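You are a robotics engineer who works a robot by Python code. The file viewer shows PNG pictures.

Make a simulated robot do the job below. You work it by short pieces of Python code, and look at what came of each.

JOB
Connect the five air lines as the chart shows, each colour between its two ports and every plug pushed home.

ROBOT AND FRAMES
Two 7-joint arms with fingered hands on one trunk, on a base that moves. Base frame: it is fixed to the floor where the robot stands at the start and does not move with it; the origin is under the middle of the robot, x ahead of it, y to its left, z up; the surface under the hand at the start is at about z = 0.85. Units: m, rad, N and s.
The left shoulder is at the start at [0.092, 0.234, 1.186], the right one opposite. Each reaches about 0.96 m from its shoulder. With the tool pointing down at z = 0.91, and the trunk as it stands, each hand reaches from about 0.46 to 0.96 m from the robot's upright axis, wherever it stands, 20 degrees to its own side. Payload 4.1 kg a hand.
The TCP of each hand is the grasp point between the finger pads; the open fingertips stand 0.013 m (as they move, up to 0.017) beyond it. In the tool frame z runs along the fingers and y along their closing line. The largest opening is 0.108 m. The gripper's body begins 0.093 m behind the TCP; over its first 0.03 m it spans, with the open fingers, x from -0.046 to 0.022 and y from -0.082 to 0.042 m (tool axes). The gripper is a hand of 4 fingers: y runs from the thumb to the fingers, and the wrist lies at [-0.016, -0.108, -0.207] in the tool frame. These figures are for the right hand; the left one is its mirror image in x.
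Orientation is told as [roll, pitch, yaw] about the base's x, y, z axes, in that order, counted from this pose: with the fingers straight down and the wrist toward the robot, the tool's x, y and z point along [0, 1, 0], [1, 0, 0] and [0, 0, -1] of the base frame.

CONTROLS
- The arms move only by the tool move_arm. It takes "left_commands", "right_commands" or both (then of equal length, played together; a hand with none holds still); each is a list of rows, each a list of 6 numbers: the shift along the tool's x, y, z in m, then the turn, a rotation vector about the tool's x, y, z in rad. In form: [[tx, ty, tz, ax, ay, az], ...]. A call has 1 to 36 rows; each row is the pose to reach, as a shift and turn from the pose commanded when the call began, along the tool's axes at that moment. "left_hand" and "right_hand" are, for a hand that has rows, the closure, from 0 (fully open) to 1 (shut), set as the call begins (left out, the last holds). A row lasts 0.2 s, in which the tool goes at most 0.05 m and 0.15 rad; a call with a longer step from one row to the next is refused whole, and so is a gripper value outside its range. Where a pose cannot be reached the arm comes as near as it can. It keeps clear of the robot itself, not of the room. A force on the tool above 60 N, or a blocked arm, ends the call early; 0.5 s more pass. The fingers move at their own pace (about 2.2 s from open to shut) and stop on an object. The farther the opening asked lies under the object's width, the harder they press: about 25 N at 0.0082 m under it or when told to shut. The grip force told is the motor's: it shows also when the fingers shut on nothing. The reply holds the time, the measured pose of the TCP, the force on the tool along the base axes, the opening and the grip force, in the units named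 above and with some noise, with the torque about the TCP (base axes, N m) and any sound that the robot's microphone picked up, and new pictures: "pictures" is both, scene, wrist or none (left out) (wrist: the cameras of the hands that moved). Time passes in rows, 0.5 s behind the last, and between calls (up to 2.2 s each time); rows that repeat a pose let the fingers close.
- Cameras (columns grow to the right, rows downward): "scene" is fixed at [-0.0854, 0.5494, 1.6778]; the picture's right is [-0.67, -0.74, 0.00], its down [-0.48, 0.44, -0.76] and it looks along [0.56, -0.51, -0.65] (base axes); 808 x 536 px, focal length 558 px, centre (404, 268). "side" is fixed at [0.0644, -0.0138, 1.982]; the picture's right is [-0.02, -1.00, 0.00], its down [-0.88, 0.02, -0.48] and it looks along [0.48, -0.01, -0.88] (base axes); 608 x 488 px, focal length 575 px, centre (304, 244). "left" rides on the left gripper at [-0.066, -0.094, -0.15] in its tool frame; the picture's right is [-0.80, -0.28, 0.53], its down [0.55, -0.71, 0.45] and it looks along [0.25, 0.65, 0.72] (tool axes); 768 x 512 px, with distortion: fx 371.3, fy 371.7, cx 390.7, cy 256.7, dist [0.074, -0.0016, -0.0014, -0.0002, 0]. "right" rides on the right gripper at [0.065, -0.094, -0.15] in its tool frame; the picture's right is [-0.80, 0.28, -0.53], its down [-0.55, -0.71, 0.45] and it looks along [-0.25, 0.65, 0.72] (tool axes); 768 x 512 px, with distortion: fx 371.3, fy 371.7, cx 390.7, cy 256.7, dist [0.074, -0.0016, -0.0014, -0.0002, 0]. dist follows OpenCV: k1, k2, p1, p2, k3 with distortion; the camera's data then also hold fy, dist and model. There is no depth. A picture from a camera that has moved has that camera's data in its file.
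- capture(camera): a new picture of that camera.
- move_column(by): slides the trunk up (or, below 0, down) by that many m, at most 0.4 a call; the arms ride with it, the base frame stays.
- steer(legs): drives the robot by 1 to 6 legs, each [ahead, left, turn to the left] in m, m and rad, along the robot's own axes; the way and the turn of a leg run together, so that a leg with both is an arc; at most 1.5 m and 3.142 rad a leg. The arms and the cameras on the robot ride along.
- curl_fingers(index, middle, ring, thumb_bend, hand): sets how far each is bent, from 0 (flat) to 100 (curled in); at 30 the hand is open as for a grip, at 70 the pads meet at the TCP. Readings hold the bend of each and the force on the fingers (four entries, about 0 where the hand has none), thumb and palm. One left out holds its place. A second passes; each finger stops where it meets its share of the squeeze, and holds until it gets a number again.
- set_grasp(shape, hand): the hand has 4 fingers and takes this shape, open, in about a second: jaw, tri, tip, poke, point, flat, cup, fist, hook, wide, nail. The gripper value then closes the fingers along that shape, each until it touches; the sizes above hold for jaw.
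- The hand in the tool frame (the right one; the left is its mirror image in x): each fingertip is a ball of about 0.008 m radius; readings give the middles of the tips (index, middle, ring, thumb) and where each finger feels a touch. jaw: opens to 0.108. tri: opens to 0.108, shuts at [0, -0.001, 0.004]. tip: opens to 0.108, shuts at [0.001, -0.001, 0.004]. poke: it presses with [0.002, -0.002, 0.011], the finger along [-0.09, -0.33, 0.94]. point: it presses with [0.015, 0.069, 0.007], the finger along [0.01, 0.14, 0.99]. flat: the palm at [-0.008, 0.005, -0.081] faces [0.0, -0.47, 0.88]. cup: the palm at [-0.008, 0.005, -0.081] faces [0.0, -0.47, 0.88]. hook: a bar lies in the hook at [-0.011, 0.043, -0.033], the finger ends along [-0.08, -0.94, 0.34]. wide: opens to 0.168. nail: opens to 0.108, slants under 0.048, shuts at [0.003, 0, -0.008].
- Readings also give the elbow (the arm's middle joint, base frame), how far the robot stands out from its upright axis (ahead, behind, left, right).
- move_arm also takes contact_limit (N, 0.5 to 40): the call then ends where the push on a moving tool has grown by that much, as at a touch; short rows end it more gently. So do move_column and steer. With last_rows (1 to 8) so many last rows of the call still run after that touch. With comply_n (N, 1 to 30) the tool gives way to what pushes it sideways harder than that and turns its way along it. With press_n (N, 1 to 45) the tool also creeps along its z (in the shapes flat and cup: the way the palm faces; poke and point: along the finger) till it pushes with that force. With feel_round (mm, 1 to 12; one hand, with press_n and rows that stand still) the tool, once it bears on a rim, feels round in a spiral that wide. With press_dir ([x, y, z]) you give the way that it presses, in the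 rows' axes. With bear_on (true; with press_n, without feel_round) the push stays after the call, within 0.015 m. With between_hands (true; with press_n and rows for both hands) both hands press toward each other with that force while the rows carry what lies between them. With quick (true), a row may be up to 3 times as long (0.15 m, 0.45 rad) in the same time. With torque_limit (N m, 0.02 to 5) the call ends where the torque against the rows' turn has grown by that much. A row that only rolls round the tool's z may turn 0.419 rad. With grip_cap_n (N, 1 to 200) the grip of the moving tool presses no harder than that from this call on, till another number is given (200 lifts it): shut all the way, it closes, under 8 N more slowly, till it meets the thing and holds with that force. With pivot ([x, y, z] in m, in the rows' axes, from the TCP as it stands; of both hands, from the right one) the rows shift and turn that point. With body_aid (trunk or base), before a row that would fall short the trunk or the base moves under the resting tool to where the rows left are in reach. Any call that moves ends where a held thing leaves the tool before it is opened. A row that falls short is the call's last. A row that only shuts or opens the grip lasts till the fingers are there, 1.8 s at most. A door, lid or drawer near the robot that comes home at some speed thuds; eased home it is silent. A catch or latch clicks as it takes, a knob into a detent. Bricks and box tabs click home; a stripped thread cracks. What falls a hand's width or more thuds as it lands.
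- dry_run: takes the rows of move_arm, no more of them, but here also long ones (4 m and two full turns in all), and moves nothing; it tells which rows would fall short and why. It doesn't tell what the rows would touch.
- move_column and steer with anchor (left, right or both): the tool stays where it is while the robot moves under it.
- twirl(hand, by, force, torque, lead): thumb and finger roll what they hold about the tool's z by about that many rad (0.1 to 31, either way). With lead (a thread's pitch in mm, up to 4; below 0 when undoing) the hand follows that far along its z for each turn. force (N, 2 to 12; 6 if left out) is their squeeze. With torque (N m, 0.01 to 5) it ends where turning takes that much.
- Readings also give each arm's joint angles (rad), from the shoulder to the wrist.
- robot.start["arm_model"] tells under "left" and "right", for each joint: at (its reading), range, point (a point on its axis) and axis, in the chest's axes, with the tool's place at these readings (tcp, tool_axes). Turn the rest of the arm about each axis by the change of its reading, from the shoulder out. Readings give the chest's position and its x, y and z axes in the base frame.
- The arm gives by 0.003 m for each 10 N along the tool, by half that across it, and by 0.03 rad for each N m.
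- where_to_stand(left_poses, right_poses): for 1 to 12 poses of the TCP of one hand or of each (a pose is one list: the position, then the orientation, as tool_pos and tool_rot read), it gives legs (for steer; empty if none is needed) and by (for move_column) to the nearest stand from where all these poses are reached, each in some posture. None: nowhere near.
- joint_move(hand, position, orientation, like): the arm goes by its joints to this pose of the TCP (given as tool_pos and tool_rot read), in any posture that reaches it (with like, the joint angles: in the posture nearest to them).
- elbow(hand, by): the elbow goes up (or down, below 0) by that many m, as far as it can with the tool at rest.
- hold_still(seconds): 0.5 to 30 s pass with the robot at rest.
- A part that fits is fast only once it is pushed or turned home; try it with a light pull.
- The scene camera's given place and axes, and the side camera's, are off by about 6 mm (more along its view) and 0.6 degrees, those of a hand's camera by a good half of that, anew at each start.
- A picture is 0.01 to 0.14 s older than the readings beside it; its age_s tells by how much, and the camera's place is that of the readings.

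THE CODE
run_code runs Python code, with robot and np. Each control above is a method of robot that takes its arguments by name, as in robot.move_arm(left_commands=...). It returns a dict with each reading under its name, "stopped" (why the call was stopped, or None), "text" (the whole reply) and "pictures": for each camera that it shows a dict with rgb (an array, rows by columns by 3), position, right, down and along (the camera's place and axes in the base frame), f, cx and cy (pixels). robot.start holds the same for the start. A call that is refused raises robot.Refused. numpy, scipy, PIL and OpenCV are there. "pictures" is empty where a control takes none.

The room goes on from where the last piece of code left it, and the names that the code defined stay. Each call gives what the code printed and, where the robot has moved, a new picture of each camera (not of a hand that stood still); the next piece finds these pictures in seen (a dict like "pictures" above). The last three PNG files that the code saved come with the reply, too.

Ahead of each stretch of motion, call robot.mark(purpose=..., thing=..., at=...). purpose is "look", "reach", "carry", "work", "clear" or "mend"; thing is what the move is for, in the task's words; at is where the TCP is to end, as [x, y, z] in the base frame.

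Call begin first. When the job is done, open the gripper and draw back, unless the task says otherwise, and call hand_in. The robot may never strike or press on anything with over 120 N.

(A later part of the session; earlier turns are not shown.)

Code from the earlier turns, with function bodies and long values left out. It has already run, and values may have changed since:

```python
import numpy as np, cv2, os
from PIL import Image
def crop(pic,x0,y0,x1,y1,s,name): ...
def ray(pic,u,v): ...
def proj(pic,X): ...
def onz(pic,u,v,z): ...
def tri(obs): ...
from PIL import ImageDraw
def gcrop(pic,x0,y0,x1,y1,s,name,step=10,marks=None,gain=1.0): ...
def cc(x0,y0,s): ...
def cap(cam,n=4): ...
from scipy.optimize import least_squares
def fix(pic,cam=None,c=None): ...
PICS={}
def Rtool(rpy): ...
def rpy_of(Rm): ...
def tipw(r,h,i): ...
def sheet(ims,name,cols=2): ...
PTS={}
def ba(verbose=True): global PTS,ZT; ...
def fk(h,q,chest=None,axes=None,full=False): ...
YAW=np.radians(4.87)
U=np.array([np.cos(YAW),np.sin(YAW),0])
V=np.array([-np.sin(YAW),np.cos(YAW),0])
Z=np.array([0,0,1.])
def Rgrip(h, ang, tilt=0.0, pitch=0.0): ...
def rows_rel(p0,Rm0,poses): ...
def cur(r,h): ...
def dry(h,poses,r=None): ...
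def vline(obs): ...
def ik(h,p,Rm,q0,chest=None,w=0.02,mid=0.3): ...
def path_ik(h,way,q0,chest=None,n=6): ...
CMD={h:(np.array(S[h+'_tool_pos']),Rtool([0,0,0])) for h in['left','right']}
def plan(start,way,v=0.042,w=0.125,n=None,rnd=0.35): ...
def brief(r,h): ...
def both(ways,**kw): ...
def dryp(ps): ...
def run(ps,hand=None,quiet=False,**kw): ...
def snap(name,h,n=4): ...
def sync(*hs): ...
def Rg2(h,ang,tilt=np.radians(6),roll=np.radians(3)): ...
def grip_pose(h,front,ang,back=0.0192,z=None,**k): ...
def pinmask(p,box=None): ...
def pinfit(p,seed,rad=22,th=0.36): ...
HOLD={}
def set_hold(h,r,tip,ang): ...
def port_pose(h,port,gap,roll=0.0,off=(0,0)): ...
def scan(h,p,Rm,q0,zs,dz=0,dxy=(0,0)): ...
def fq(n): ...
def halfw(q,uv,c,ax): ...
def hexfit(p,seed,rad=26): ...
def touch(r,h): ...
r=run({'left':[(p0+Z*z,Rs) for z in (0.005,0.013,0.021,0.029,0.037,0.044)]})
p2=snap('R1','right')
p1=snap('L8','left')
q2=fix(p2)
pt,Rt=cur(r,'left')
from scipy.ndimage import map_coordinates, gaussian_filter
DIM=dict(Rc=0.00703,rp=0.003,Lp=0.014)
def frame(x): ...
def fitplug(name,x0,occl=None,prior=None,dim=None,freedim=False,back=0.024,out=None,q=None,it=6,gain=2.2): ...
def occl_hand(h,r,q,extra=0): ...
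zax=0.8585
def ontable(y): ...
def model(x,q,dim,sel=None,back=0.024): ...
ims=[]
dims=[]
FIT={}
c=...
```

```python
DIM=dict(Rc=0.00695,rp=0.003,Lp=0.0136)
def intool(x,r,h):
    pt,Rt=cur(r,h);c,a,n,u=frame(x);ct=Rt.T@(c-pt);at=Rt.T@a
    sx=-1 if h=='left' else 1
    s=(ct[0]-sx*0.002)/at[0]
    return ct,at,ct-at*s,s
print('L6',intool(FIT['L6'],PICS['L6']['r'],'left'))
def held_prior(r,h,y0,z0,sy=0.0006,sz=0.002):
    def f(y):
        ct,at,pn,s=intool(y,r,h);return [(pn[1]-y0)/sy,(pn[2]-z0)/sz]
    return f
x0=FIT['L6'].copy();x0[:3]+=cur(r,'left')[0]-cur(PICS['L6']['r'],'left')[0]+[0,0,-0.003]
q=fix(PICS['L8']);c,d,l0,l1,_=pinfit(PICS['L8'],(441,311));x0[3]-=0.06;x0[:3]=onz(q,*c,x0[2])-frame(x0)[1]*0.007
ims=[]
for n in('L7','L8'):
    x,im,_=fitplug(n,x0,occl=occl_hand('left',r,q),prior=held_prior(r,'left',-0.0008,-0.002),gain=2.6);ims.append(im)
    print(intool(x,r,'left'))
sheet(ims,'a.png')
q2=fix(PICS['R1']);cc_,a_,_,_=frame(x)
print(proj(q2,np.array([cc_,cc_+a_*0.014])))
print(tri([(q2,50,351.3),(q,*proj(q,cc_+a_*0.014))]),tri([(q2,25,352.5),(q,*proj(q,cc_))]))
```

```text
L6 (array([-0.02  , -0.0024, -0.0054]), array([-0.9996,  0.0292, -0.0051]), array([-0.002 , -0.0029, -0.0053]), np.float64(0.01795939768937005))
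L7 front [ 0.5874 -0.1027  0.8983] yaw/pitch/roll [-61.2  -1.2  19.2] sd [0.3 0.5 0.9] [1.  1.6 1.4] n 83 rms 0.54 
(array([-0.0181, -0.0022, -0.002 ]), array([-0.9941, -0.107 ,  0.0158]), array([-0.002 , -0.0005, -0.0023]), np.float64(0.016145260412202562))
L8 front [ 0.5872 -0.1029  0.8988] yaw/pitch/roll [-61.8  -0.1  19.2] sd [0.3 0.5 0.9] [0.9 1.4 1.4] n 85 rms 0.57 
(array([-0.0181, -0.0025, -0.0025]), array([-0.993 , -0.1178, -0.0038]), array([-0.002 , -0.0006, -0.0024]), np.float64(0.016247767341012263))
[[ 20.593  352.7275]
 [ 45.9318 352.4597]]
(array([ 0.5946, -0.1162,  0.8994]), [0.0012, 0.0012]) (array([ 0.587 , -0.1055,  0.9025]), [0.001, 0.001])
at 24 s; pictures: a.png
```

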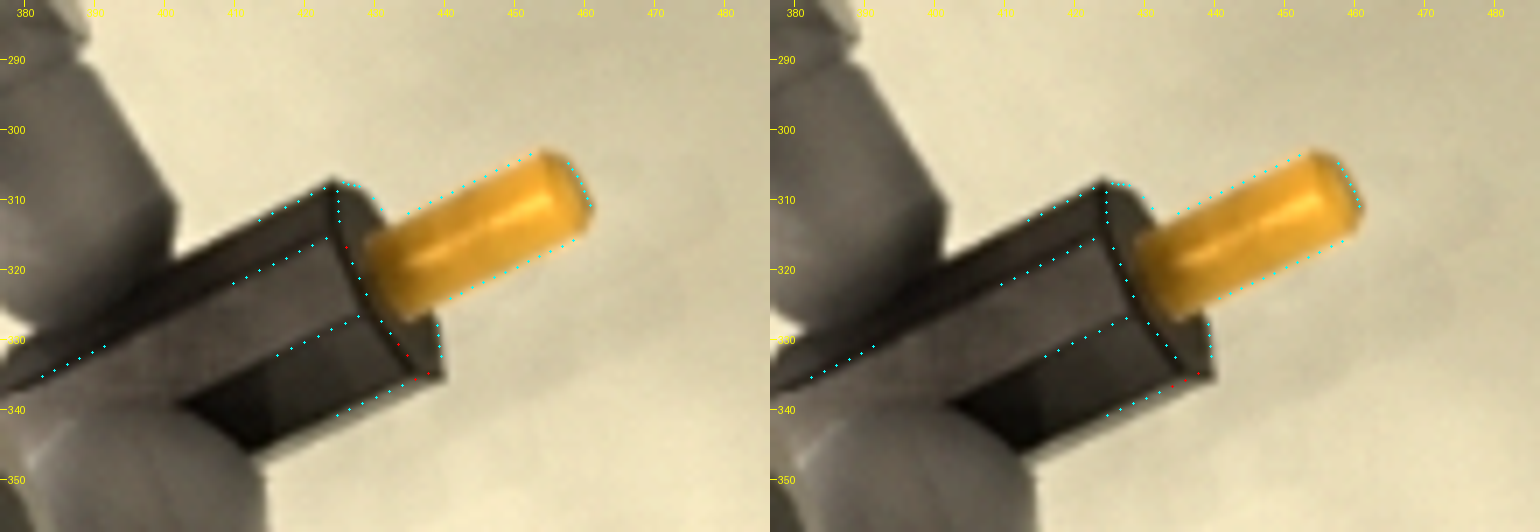

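```python
def set_hold2(h,r,x):
    pt,Rt=cur(r,h);c,a,n,u=frame(x)
    HOLD[h]=dict(tip=Rt.T@(c+a*0.014-pt),ax=Rt.T@a,up=np.array([0,0,-1.]),x=x.copy(),r=r)
    print('hold tip',HOLD[h]['tip'],'ax',HOLD[h]['ax'])
def carry_x(h,r):
    H=HOLD[h];p0,Ra=cur(H['r'],h);p1,Rb=cur(r,h);c,a,n,u=frame(H['x']);M=Rb@Ra.T
    c=p1+M@(c-p0);a=M@a;n=M@n;y=np.r_[c,np.arctan2(a[1],a[0]),np.arcsin(a[2]),0];_,_,n0,u0=frame(y);y[5]=np.arctan2(n@u0,n@n0);return y
x[4]=-0.01
set_hold2('left',r,x)
sync('left');pf,Rf=port_pose('left','C',0.02,0.0)
print(pf,np.degrees(rpy_of(Rf)))
ps=both({'left':[(pf,Rf)]},v=0.02,w=0.09)
print(len(ps['left']),dryp({'left':ps['left']+[(pf+U*0.034,Rf)]}).split('\n')[0])
robot.mark(purpose='carry',thing='black air line plug to VALVE C',at=pf.tolist())
r=run(ps,hand={'left':1.0},grip_cap_n=10);print(touch(r,'left'))
p=snap('L9','left');q=fix(p)
gcrop(p,320,240,540,420,6,'a.png',20,gain=2.2,marks=[proj(q,tipw(r,'left',i)) for i in (0,3)])
```

```text
hold tip [-0.032  -0.0041 -0.0024] ax [-0.993  -0.1178  0.0048]
[ 0.6534 -0.0625  0.9008] [ -0.2731   0.0324 101.6342]
15 every row is in reach
left t 27.5 pos [ 0.6541 -0.0628  0.8986] rpy [ -0.3   0.3 101.8] err mm [ 0.7 -0.3 -2.2] rot err [-0.29 -0.13  0.12] F [0.6, 0.3, -0.2] T [-0.01, -0.02, -0.03] w 0.0084 g 9.8
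   q [1.787, 0.016, -1.833, 0.956, 1.916, -1.782, 2.95] elbow [0.4433, 0.0795, 1.2219] ff [8.7, 0.0, 0.0, 0.0, 8.4, 0.1]
   tips [[-0.0033, 0.0112, -0.0073], [0.0088, -0.0022, -0.0644], [0.0271, -0.0045, -0.0713], [-0.0018, -0.0127, -0.0085]] stopped: None
    ["left joints allow a turn about the tool's z of: [4.363, -0.349]"]
[[0.0003, 0.0061, -0.0037], None, None, [0.0026, -0.0067, -0.0015]]
at 27 s; pictures: scene, left, side, a.png
```

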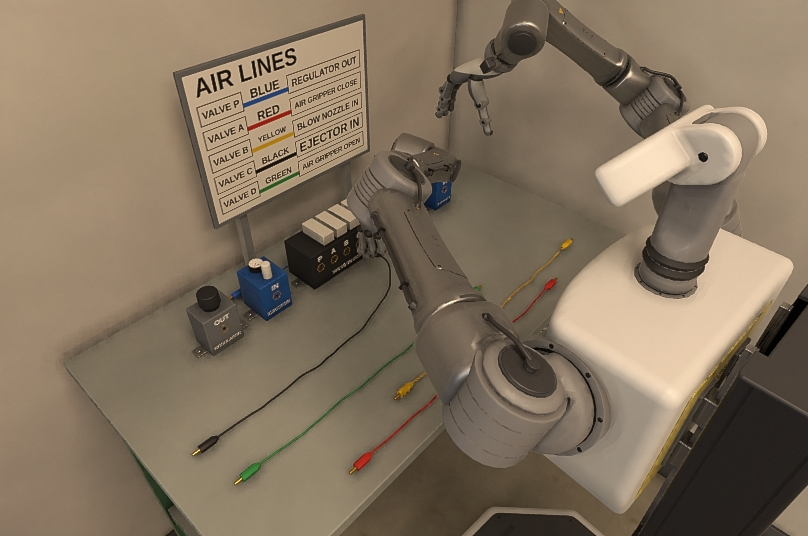

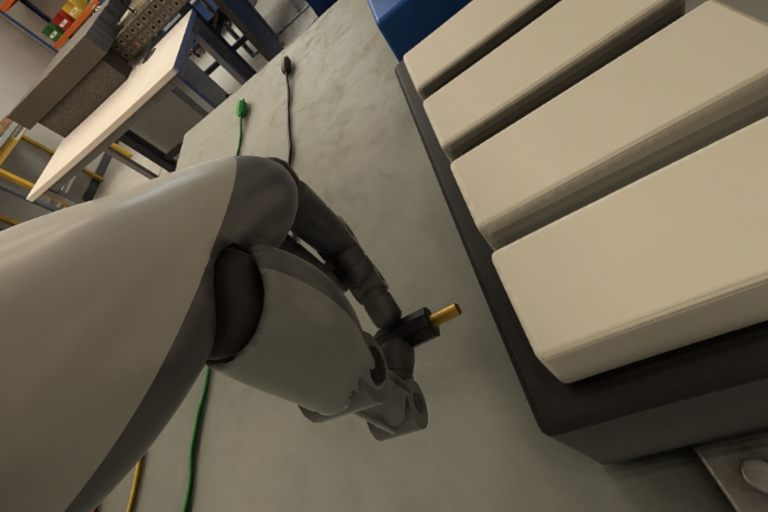

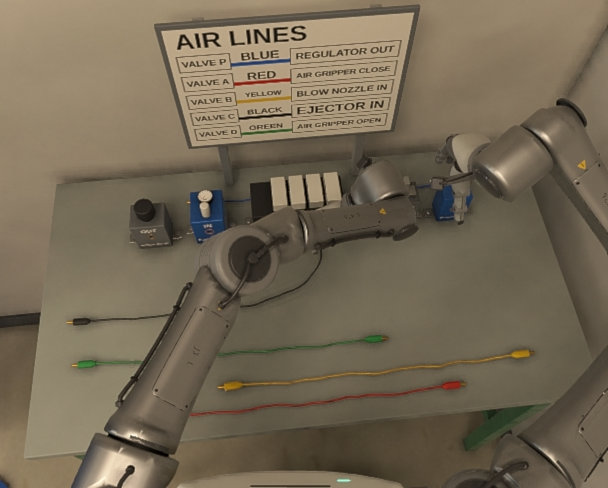

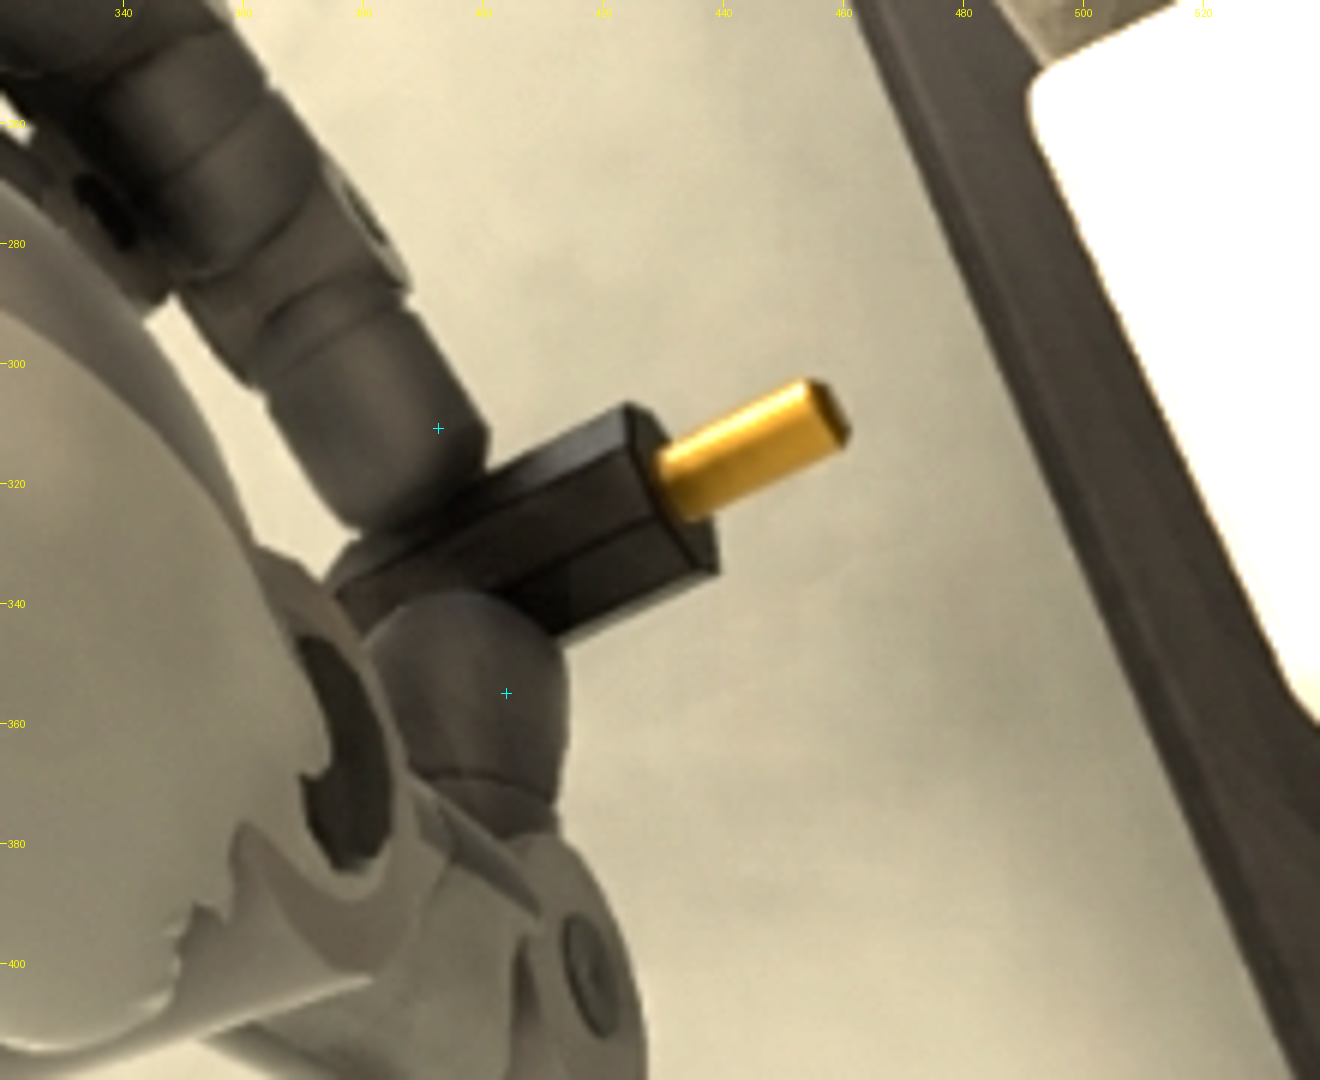

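```python
q=fix(PICS['L9'])
x,im,_=fitplug('L9',carry_x('left',r),occl=occl_hand('left',r,q),prior=held_prior(r,'left',-0.0008,-0.002),gain=2.2)
print(intool(x,r,'left'))
def rel(x,port):
    c,a,_,_=frame(x);d=c+a*0.014-PTS[port]
    print('tip-port U,V,Z mm',(np.array([d@U,d@V,d@Z])*1000).round(1),'yaw err',round(np.degrees(x[3]-YAW),1),'pitch',round(np.degrees(x[4]),1));return d
rel(x,'C')
sc,_=cap('scene',5);qs=fix(sc);c,a,_,_=frame(x)
im2=gcrop(sc,320,215,410,285,8,None,10,gain=1.8,marks=[proj(qs,PTS['C']),proj(qs,c+a*.014),proj(qs,PTS['B'])])
sheet([im,im2],'a.png')
gcrop(PICS['L9'],380,40,720,480,3,'b.png',20,gain=1.4,marks=[proj(q,PTS[n]+Z*0.04) for n in 'PABCD']+[proj(q,PTS['vb_fr_top']),proj(q,PTS['vb_fl_top'])])
p=snap('R2','right');Image.fromarray(p['rgb']).save('c.png')
```

```text
L9 front [ 0.6728 -0.0617  0.9026] yaw/pitch/roll [ 6.  -0.4 11.9] sd [0.4 0.5 1. ] [0.9 1.4 1.8] n 72 rms 0.61 
(array([-0.0185, -0.0028, -0.0039]), array([-0.9949, -0.0996,  0.0136]), array([-0.002 , -0.0011, -0.0041]), np.float64(0.016589048103891873))
tip-port U,V,Z mm [-19.   -0.2  -0.9] yaw err 1.2 pitch -0.4
at 27 s; pictures: a.png, b.png, c.png
```

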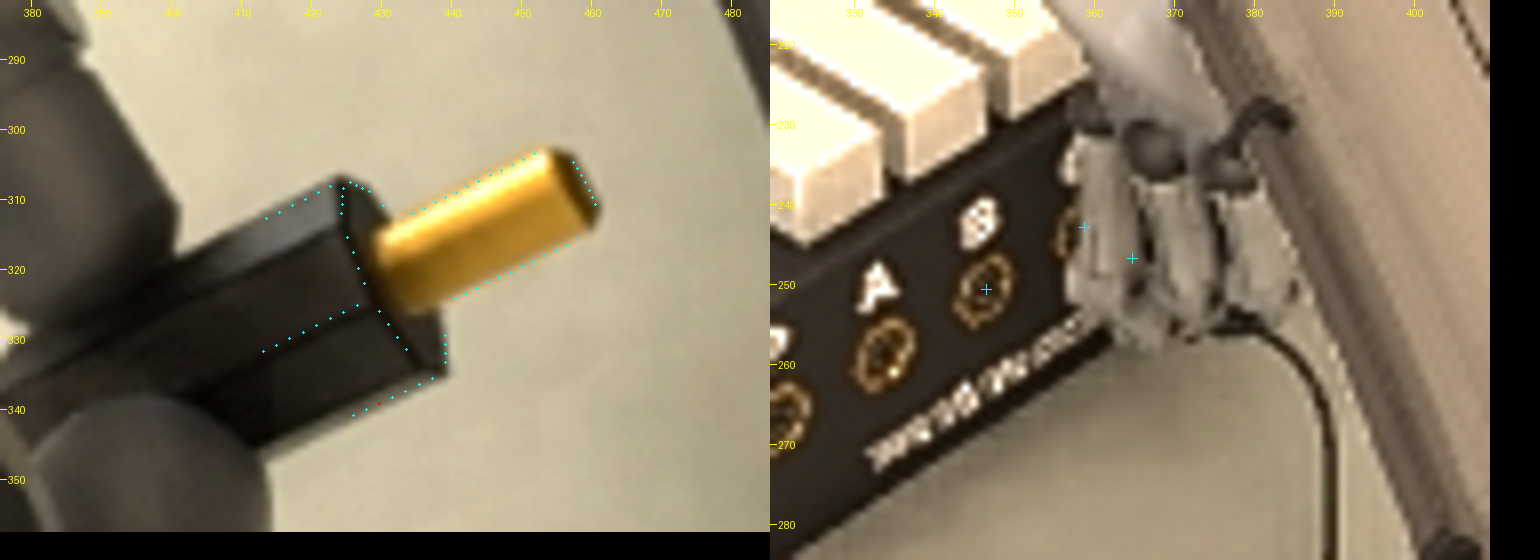

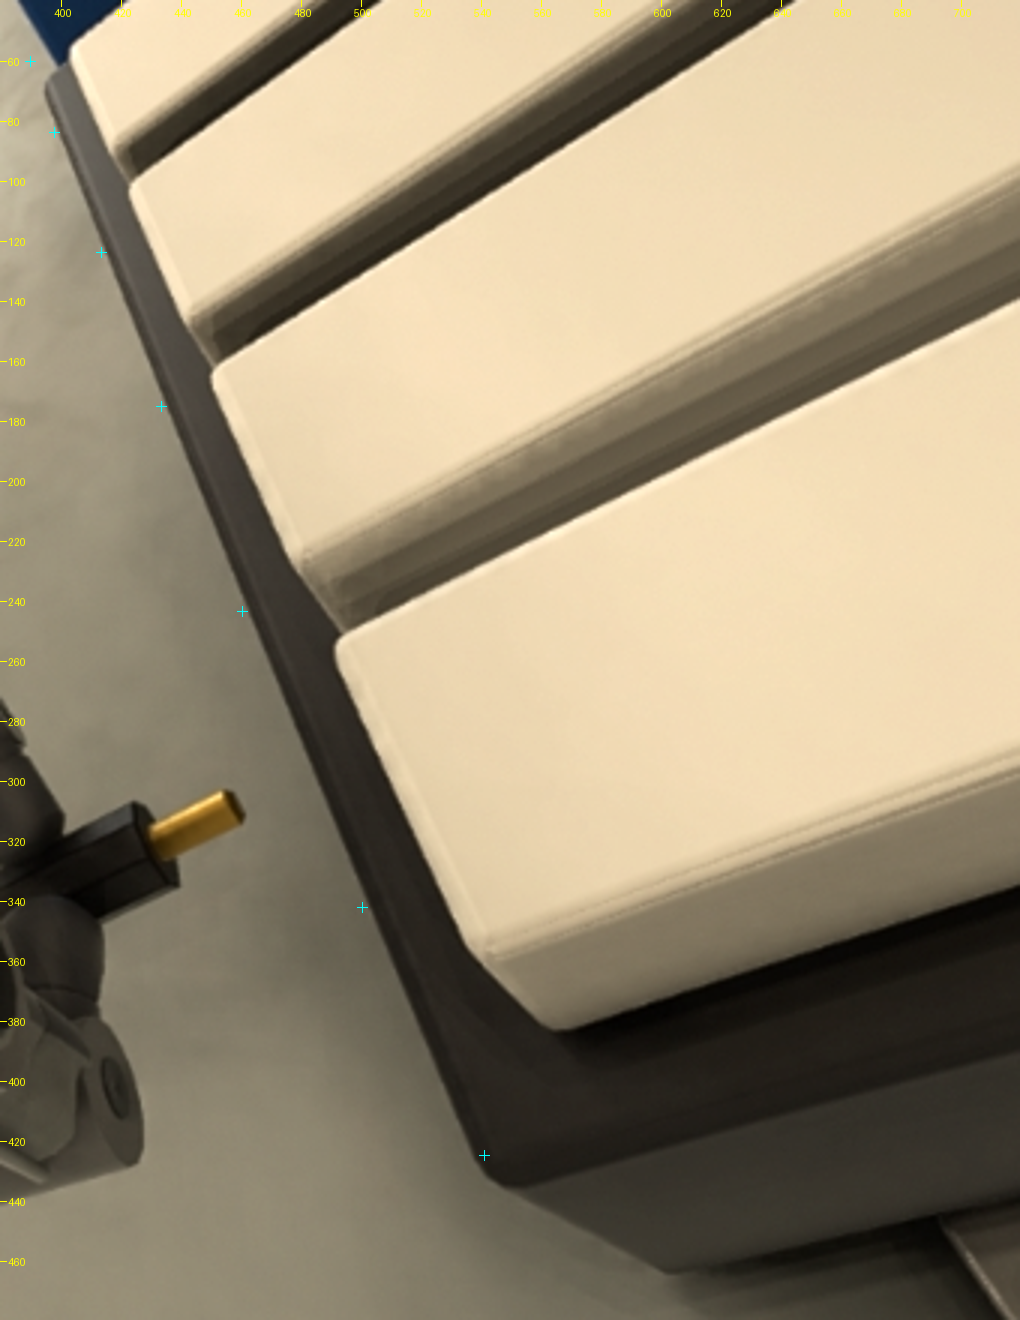

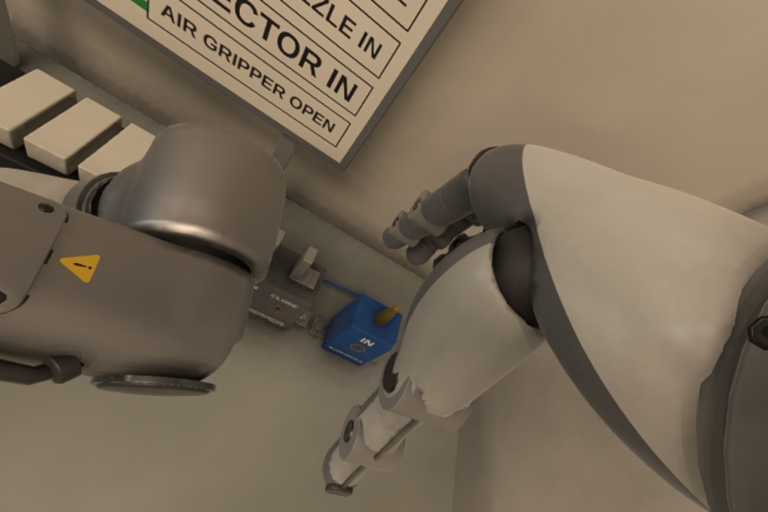

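```python
set_hold2('left',r,x)
def depth(h,r,port):
    pt,Rt=cur(r,h);d=pt+Rt@HOLD[h]['tip']-PTS[port];o=(np.array([d@U,d@V,d@Z])*1000).round(1)
    f=np.array(r.get(h+'_mean force',r[h+'_wrist_force']))
    print('   tip-port U,V,Z mm',o,'F(U,V,Z)',np.array([f@U,f@V,f@Z]).round(1),'touch',touch(r,h));return o
sync('left');p0,Rs=CMD['left']
robot.mark(purpose='work',thing='black air line plug into VALVE C',at=(p0+U*0.033).tolist())
pa=p0+U*0.014+Z*0.001
rows=[(p0+U*0.005+Z*0.0005,Rs),(p0+U*0.010+Z*0.001,Rs),(pa,Rs)]+[(pa+U*s,Rs) for s in np.arange(0.002,0.0221,0.002)]
r=run({'left':rows},contact_limit=4);depth('left',r,'C')
p=snap('L10','left');q=fix(p)
gcrop(p,320,220,540,420,5,'a.png',20,gain=2.2,marks=[proj(q,tipw(r,'left',i)) for i in (0,3)]+[proj(q,PTS['C'])])
```

```text
hold tip [-0.0324 -0.0042 -0.0037] ax [-0.9949 -0.0996  0.0136]
left t 30.0 pos [ 0.6762 -0.0608  0.9003] rpy [ -0.3   0.3 101.8] err mm [0. 0. 0.] rot err [0. 0. 0.] F [0.7, -0.1, 0.6] T [0.01, -0.03, 0.0] w 0.0083 g 9.7
   q [1.724, -0.035, -1.752, 0.78, 1.789, -1.855, 2.848] elbow [0.4385, 0.0694, 1.1927] ff [9.0, 0.0, 0.0, 0.0, 8.7, 0.1]
   tips [[-0.0033, 0.0112, -0.0073], [0.0088, -0.0022, -0.0644], [0.0271, -0.0045, -0.0713], [-0.0018, -0.0127, -0.0085]] stopped: stopped in row 10 (left hand): the force on the tool changed by as much as was asked; the commanded pose now lies on the row's line, as far along as the tool got
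    ["left joints allow a turn about the tool's z of: [2.967, -0.175]", "stopped in row 10 (left hand): the force on the tool changed by as much as was asked; the commanded pose now lies on the row's line, as far along as the tool got"]
   tip-port U,V,Z mm [ 3.2 -0.1  0.8] F(U,V,Z) [ 0.7 -0.2  0.6] touch [[0.0, 0.006, -0.0048], None, None, [0.0021, -0.0065, -0.0027]]
at 30 s; pictures: scene, left, side, a.png
```

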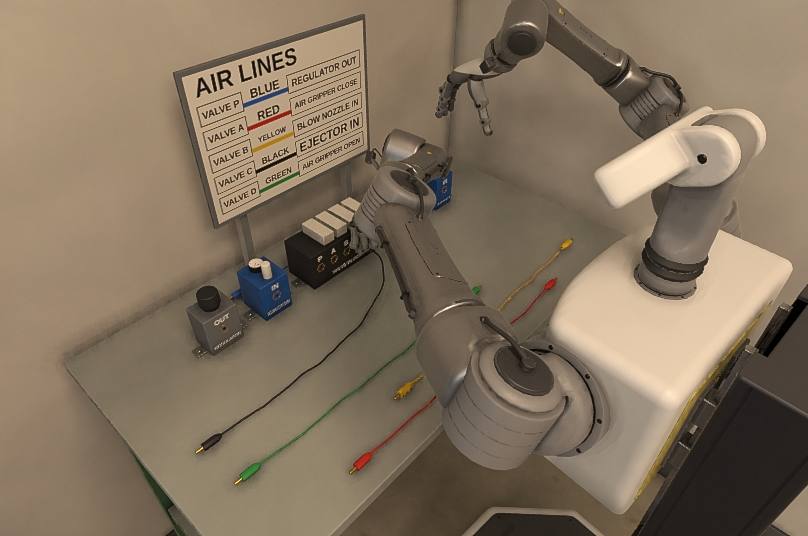

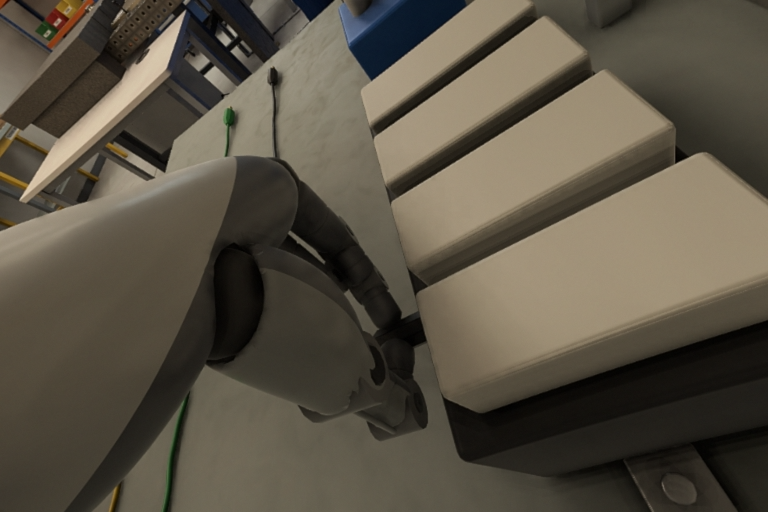

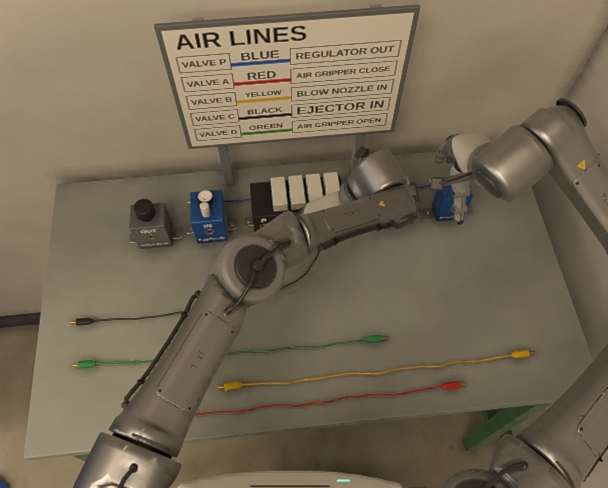

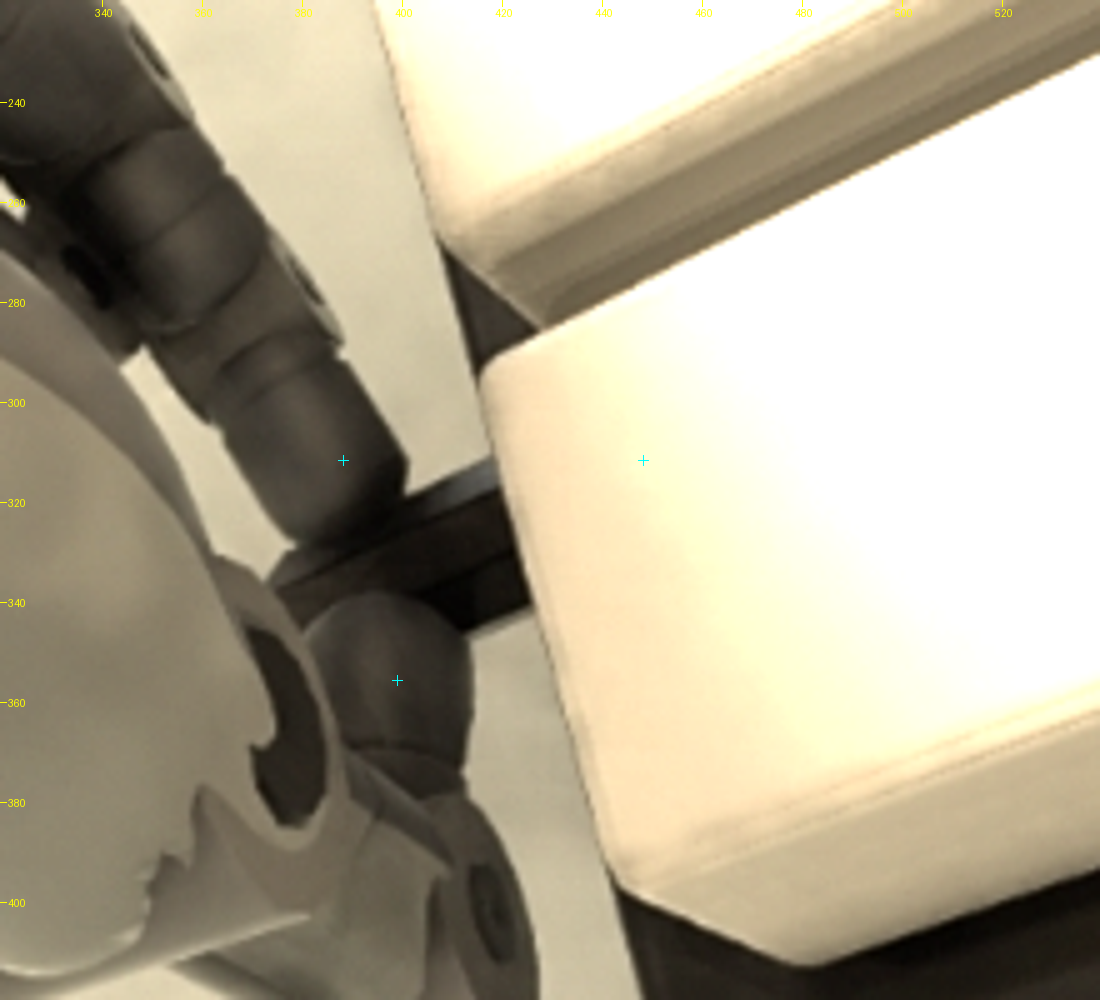

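```python
sync('left');p0,Rs=CMD['left']
rows=[(p0+U*s,Rs) for s in np.arange(0.0012,0.0145,0.0012)]
r=run({'left':rows},hand={'left':1.0},contact_limit=12,grip_cap_n=15);depth('left',r,'C')
p=snap('L11','left');q=fix(p)
gcrop(p,320,220,540,420,5,'a.png',20,gain=2.2,marks=[proj(q,tipw(r,'left',i)) for i in (0,3)]+[proj(q,PTS['C'])])
```

```text
left t 33.3 pos [ 0.6891 -0.0603  0.9012] rpy [ -0.1   0.2 101.9] err mm [0. 0. 0.] rot err [0.05 0.3  0.17] F [-2.7, 1.8, -0.2] T [0.01, -0.09, 0.04] w 0.0064 g 15.6
   q [1.689, -0.112, -1.721, 0.583, 1.712, -1.894, 2.733] elbow [0.4306, 0.0486, 1.1697] ff [14.8, 0.1, 0.1, 0.0, 11.8, 0.1]
   tips [[-0.0033, 0.0112, -0.0073], [0.0088, -0.0022, -0.0644], [0.0271, -0.0045, -0.0713], [-0.0021, -0.0129, -0.0089]] stopped: stopped in row 12 (left hand): the force on the tool changed by as much as was asked; the commanded pose now lies on the row's line, as far along as the tool got
    ["left joints allow a turn about the tool's z of: [2.793, 0.0]", "stopped in row 12 (left hand): the force on the tool changed by as much as was asked; the commanded pose now lies on the row's line, as far along as the tool got"]
   tip-port U,V,Z mm [16.1 -0.6  1.6] F(U,V,Z) [-2.5  2.  -0.2] touch [[-0.0009, 0.0071, -0.0041], None, None, [0.0022, -0.0064, -0.0015]]
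at 33 s; pictures: scene, left, side, a.png
```

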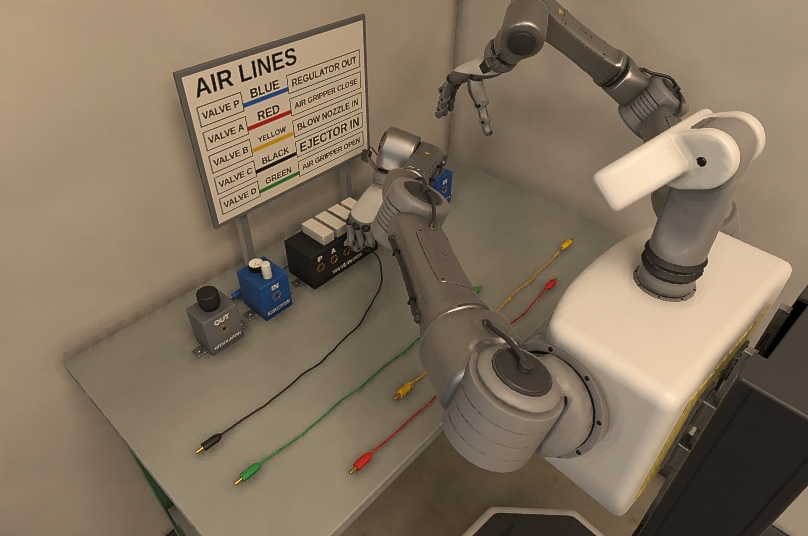

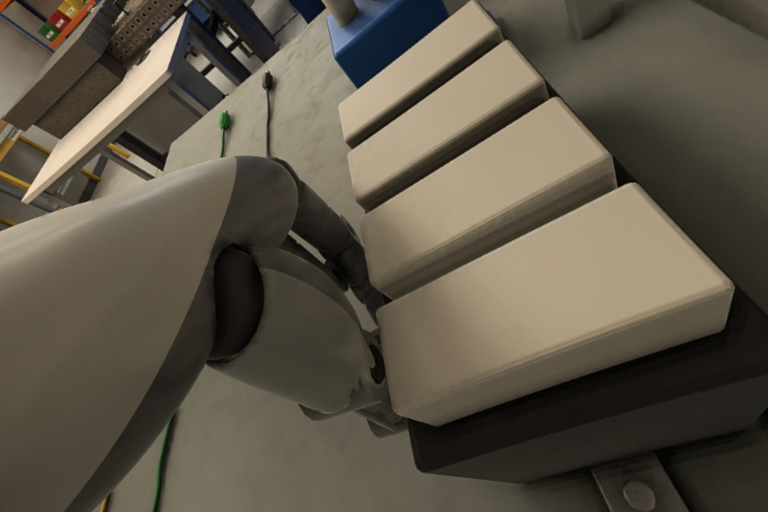

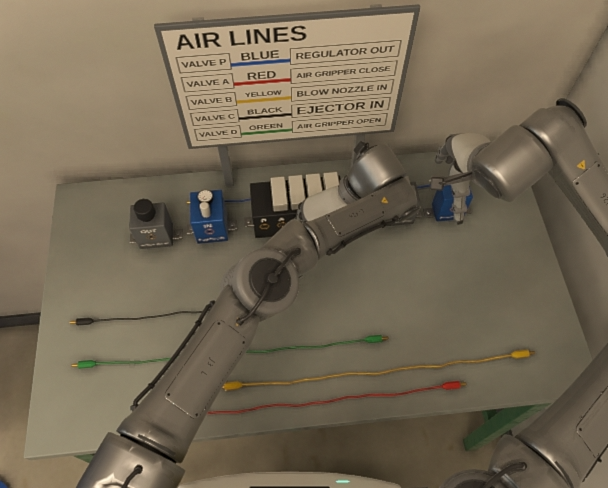

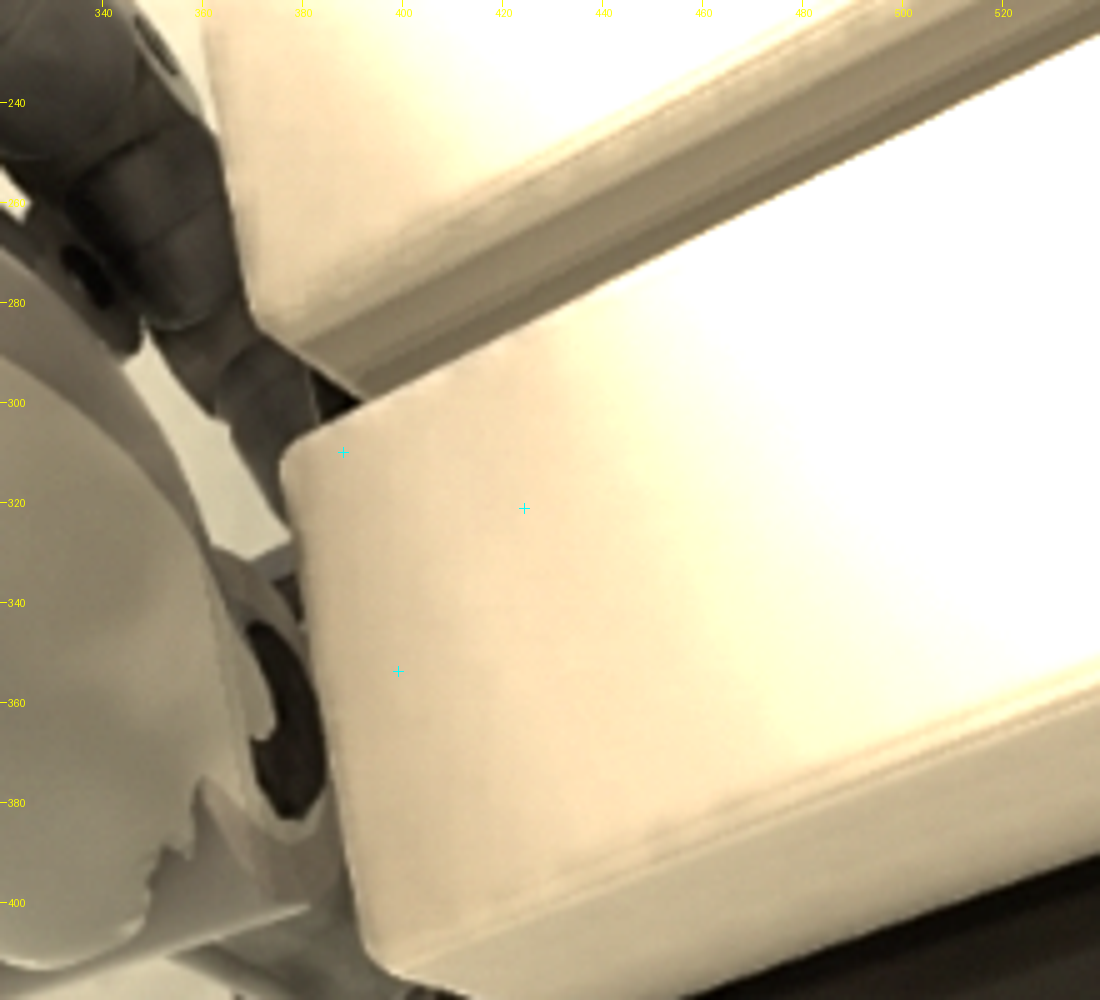

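```python
print(r['text'])
pt,Rt=cur(PICS['L9']['r'],'left');q=fix(PICS['L9'])
def tool_ray(q,pt,Rt,uv,zs):
    o,d=ray(q,*uv);o=Rt.T@(o-pt);d=Rt.T@d
    return [(o+d*(z-o[2])/d[2]).round(4) for z in zs]
print('DIP',tool_ray(q,pt,Rt,(381,275),[-.015,-.02,-.025,-.03]))
print('PIP',tool_ray(q,pt,Rt,(349,227),[-.03,-.035,-.04,-.045,-.05]))
print('knuckle',tool_ray(q,pt,Rt,(299,195),[-.06,-.07,-.08]))
print('thumb IP',tool_ray(q,pt,Rt,(418,401),[-.01,-.015,-.02,-.025]))
print('thumb MCP',tool_ray(q,pt,Rt,(378,365),[-.04,-.05,-.06]))
ims=[gcrop(PICS[n],350,305,410,365,10,None,10,gain=2.6) for n in('L9','L10','L11')]
sc,_=cap('scene',6);ims.append(gcrop(sc,330,205,390,265,10,None,10,gain=1.8,marks=[proj(fix(sc),PTS['C'])]))
sheet(ims,'a.png')
```

```text
t: 33.3
left_tool_pos: [0.6891, -0.0603, 0.9012]
left_tool_rot: [-0.001, 0.004, 1.779]
left_wrist_force: [-2.7, 1.8, -0.2]
left_wrist_torque: [0.01, -0.09, 0.04]
left_width: 0.0064
left_grip_force: 15.6
left_shape: nail
left_bend: [72.0, 100.0, 100.0, 30.0]
left_finger forces: [14.8, 0.1, 0.1, 0.0, 11.8, 0.1]
left_fingertips: [[-0.0033, 0.0112, -0.0073], [0.0088, -0.0022, -0.0644], [0.0271, -0.0045, -0.0713], [-0.0021, -0.0129, -0.0089]]
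left_touch: [[-0.0009, 0.0071, -0.0041], -, -, [0.0022, -0.0064, -0.0015]]
left_joint angles: [1.689, -0.112, -1.721, 0.583, 1.712, -1.894, 2.733]
left_elbow: [0.4306, 0.0486, 1.1697]
right_tool_pos: [0.6142, -0.2764, 1.1628]
right_tool_rot: [0.001, 0.002, -0.001]
right_wrist_force: [-0.2, 0.3, 0.2]
right_wrist_torque: [0.01, -0.03, 0.03]
right_width: 0.1077
right_grip_force: 0.0
right_shape: jaw
right_bend: [30.0, 30.0, 30.0, 30.0]
right_finger forces: [0.0, 0.0, 0.0, 0.0, 0.0, 0.0]
right_fingertips: [[0.009, 0.0607, 0.0032], [-0.0104, 0.0624, 0.0038], [-0.0277, 0.0619, 0.0004], [-0.0069, -0.0615, 0.0023]]
right_joint angles: [1.229, 1.199, -0.515, 1.756, -1.89, 1.689, -2.445]
right_elbow: [0.3366, -0.5298, 1.2113]
left joints allow a turn about the tool's z of: [2.793, 0.0]
trunk travel left (down, up): [-0.674, 0.266]
robot x, y, heading: [0.0032, -0.0008, 0.001]
stands out: [0.794, 0.289, 0.321, 0.614]
chest position: [0.0057, -0.0015, 1.1666]
chest axes: [[1.0, 0.0001, -0.0041], [-0.0001, 1.0, 0.002], [0.0041, -0.002, 1.0]]
stopped in row 12 (left hand): the force on the tool changed by as much as was asked; the commanded pose now lies on the row's line, as far along as the tool got
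DIP [array([-0.0071,  0.0278, -0.015 ]), array([-0.0091,  0.0234, -0.02  ]), array([-0.0112,  0.0191, -0.025 ]), array([-0.0132,  0.0147, -0.03  ])]
PIP [array([-0.0055,  0.0542, -0.03  ]), array([-0.0079,  0.0482, -0.035 ]), array([-0.0102,  0.0422, -0.04  ]), array([-0.0126,  0.0361, -0.045 ]), array([-0.015 ,  0.0301, -0.05  ])]
knuckle [array([-0.0003,  0.058 , -0.06  ]), array([-0.0073,  0.0415, -0.07  ]), array([-0.0143,  0.0249, -0.08  ])]
thumb IP [array([-0.0018, -0.0338, -0.01  ]), array([-0.0039, -0.0358, -0.015 ]), array([-0.0061, -0.0378, -0.02  ]), array([-0.0083, -0.0398, -0.025 ])]
thumb MCP [array([-0.0048, -0.0279, -0.04  ]), array([-0.0101, -0.0335, -0.05  ]), array([-0.0153, -0.0391, -0.06  ])]
at 33 s; pictures: a.png
```

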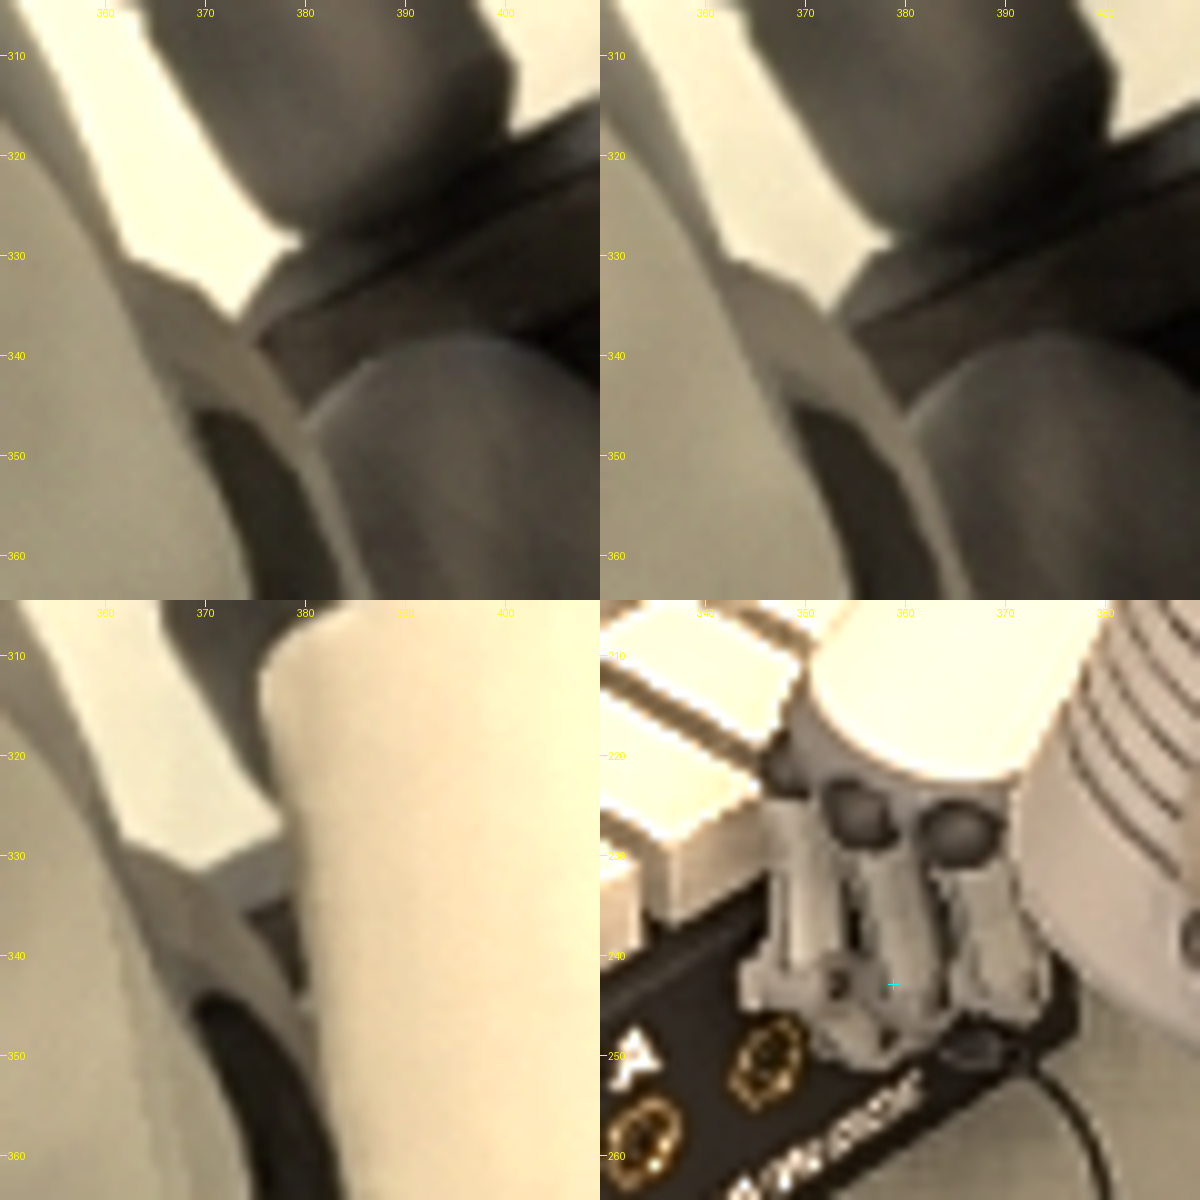

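```python
qs=fix(sc)
ms=[proj(qs,PTS['C']-U*s) for s in (0,0.026,0.034,0.044,0.054)]
print(ms)
sc,_=cap('scene',12)
gcrop(sc,345,232,390,265,28,'a.png',5,gain=3.0,marks=ms)
sd,_=cap('side',8);gcrop(sd,280,200,350,300,10,'b.png',10,gain=2,marks=[proj(fix(sd),PTS['C']-U*s) for s in (0,0.026,0.034,0.044,0.054)])
```

```text
[array([358.8177, 242.9617]), array([366.9231, 247.8538]), array([369.4514, 249.3798]), array([372.6349, 251.3012]), array([375.8444, 253.2384])]
at 33 s; pictures: a.png, b.png
```

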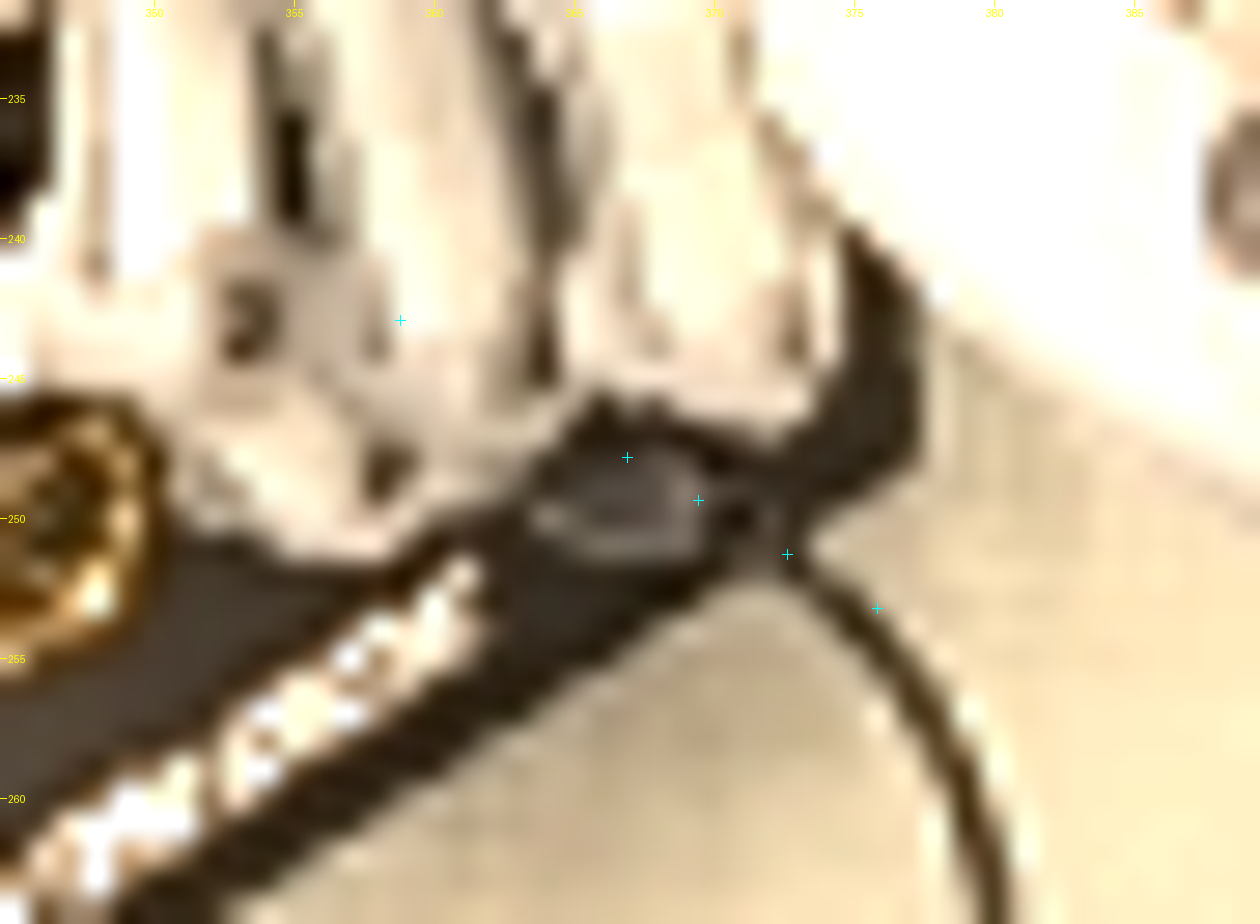

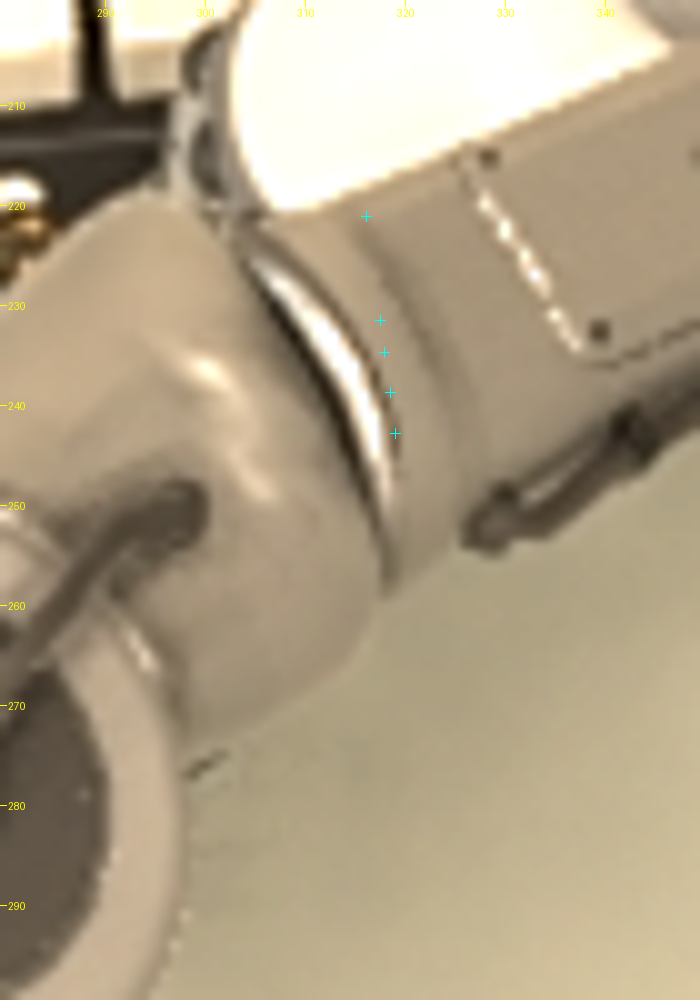

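```python
sync('left');p0,Rs=CMD['left']
robot.mark(purpose='work',thing='light pull on the black plug in VALVE C',at=(p0-U*0.002).tolist())
rows=[(p0-U*s,Rs) for s in (0.0008,0.0016,0.0024,0.003,0.003,0.003)]
r=run({'left':rows},contact_limit=8);depth('left',r,'C')
p=snap('L12','left')
ims=[gcrop(PICS[n],350,305,410,365,10,None,10,gain=2.6) for n in('L11','L12')];sheet(ims,'a.png')
```

```text
left t 35.0 pos [ 0.6882 -0.0597  0.901 ] rpy [ -0.2   0.4 101.8] err mm [ 2.1  0.9 -0.2] rot err [-0.13 -0.2  -0.11] F [3.6, 0.9, -1.6] T [-0.03, 0.01, 0.0] w 0.0063 g 15.0
   q [1.696, -0.086, -1.716, 0.641, 1.719, -1.89, 2.766] elbow [0.4302, 0.055, 1.1756] ff [14.4, 0.0, 0.0, 0.1, 12.9, 0.1]
   tips [[-0.0014, 0.011, -0.0067], [0.0088, -0.0022, -0.0644], [0.0271, -0.0045, -0.0713], [-0.0021, -0.0129, -0.0089]] stopped: None
    ["left joints allow a turn about the tool's z of: [2.793, 0.0]"]
   tip-port U,V,Z mm [15.3  0.   1.5] F(U,V,Z) [ 4.4  1.  -2. ] touch [[-0.0003, 0.0069, -0.0025], None, None, [0.0023, -0.0061, -0.0014]]
at 35 s; pictures: scene, side, a.png
```

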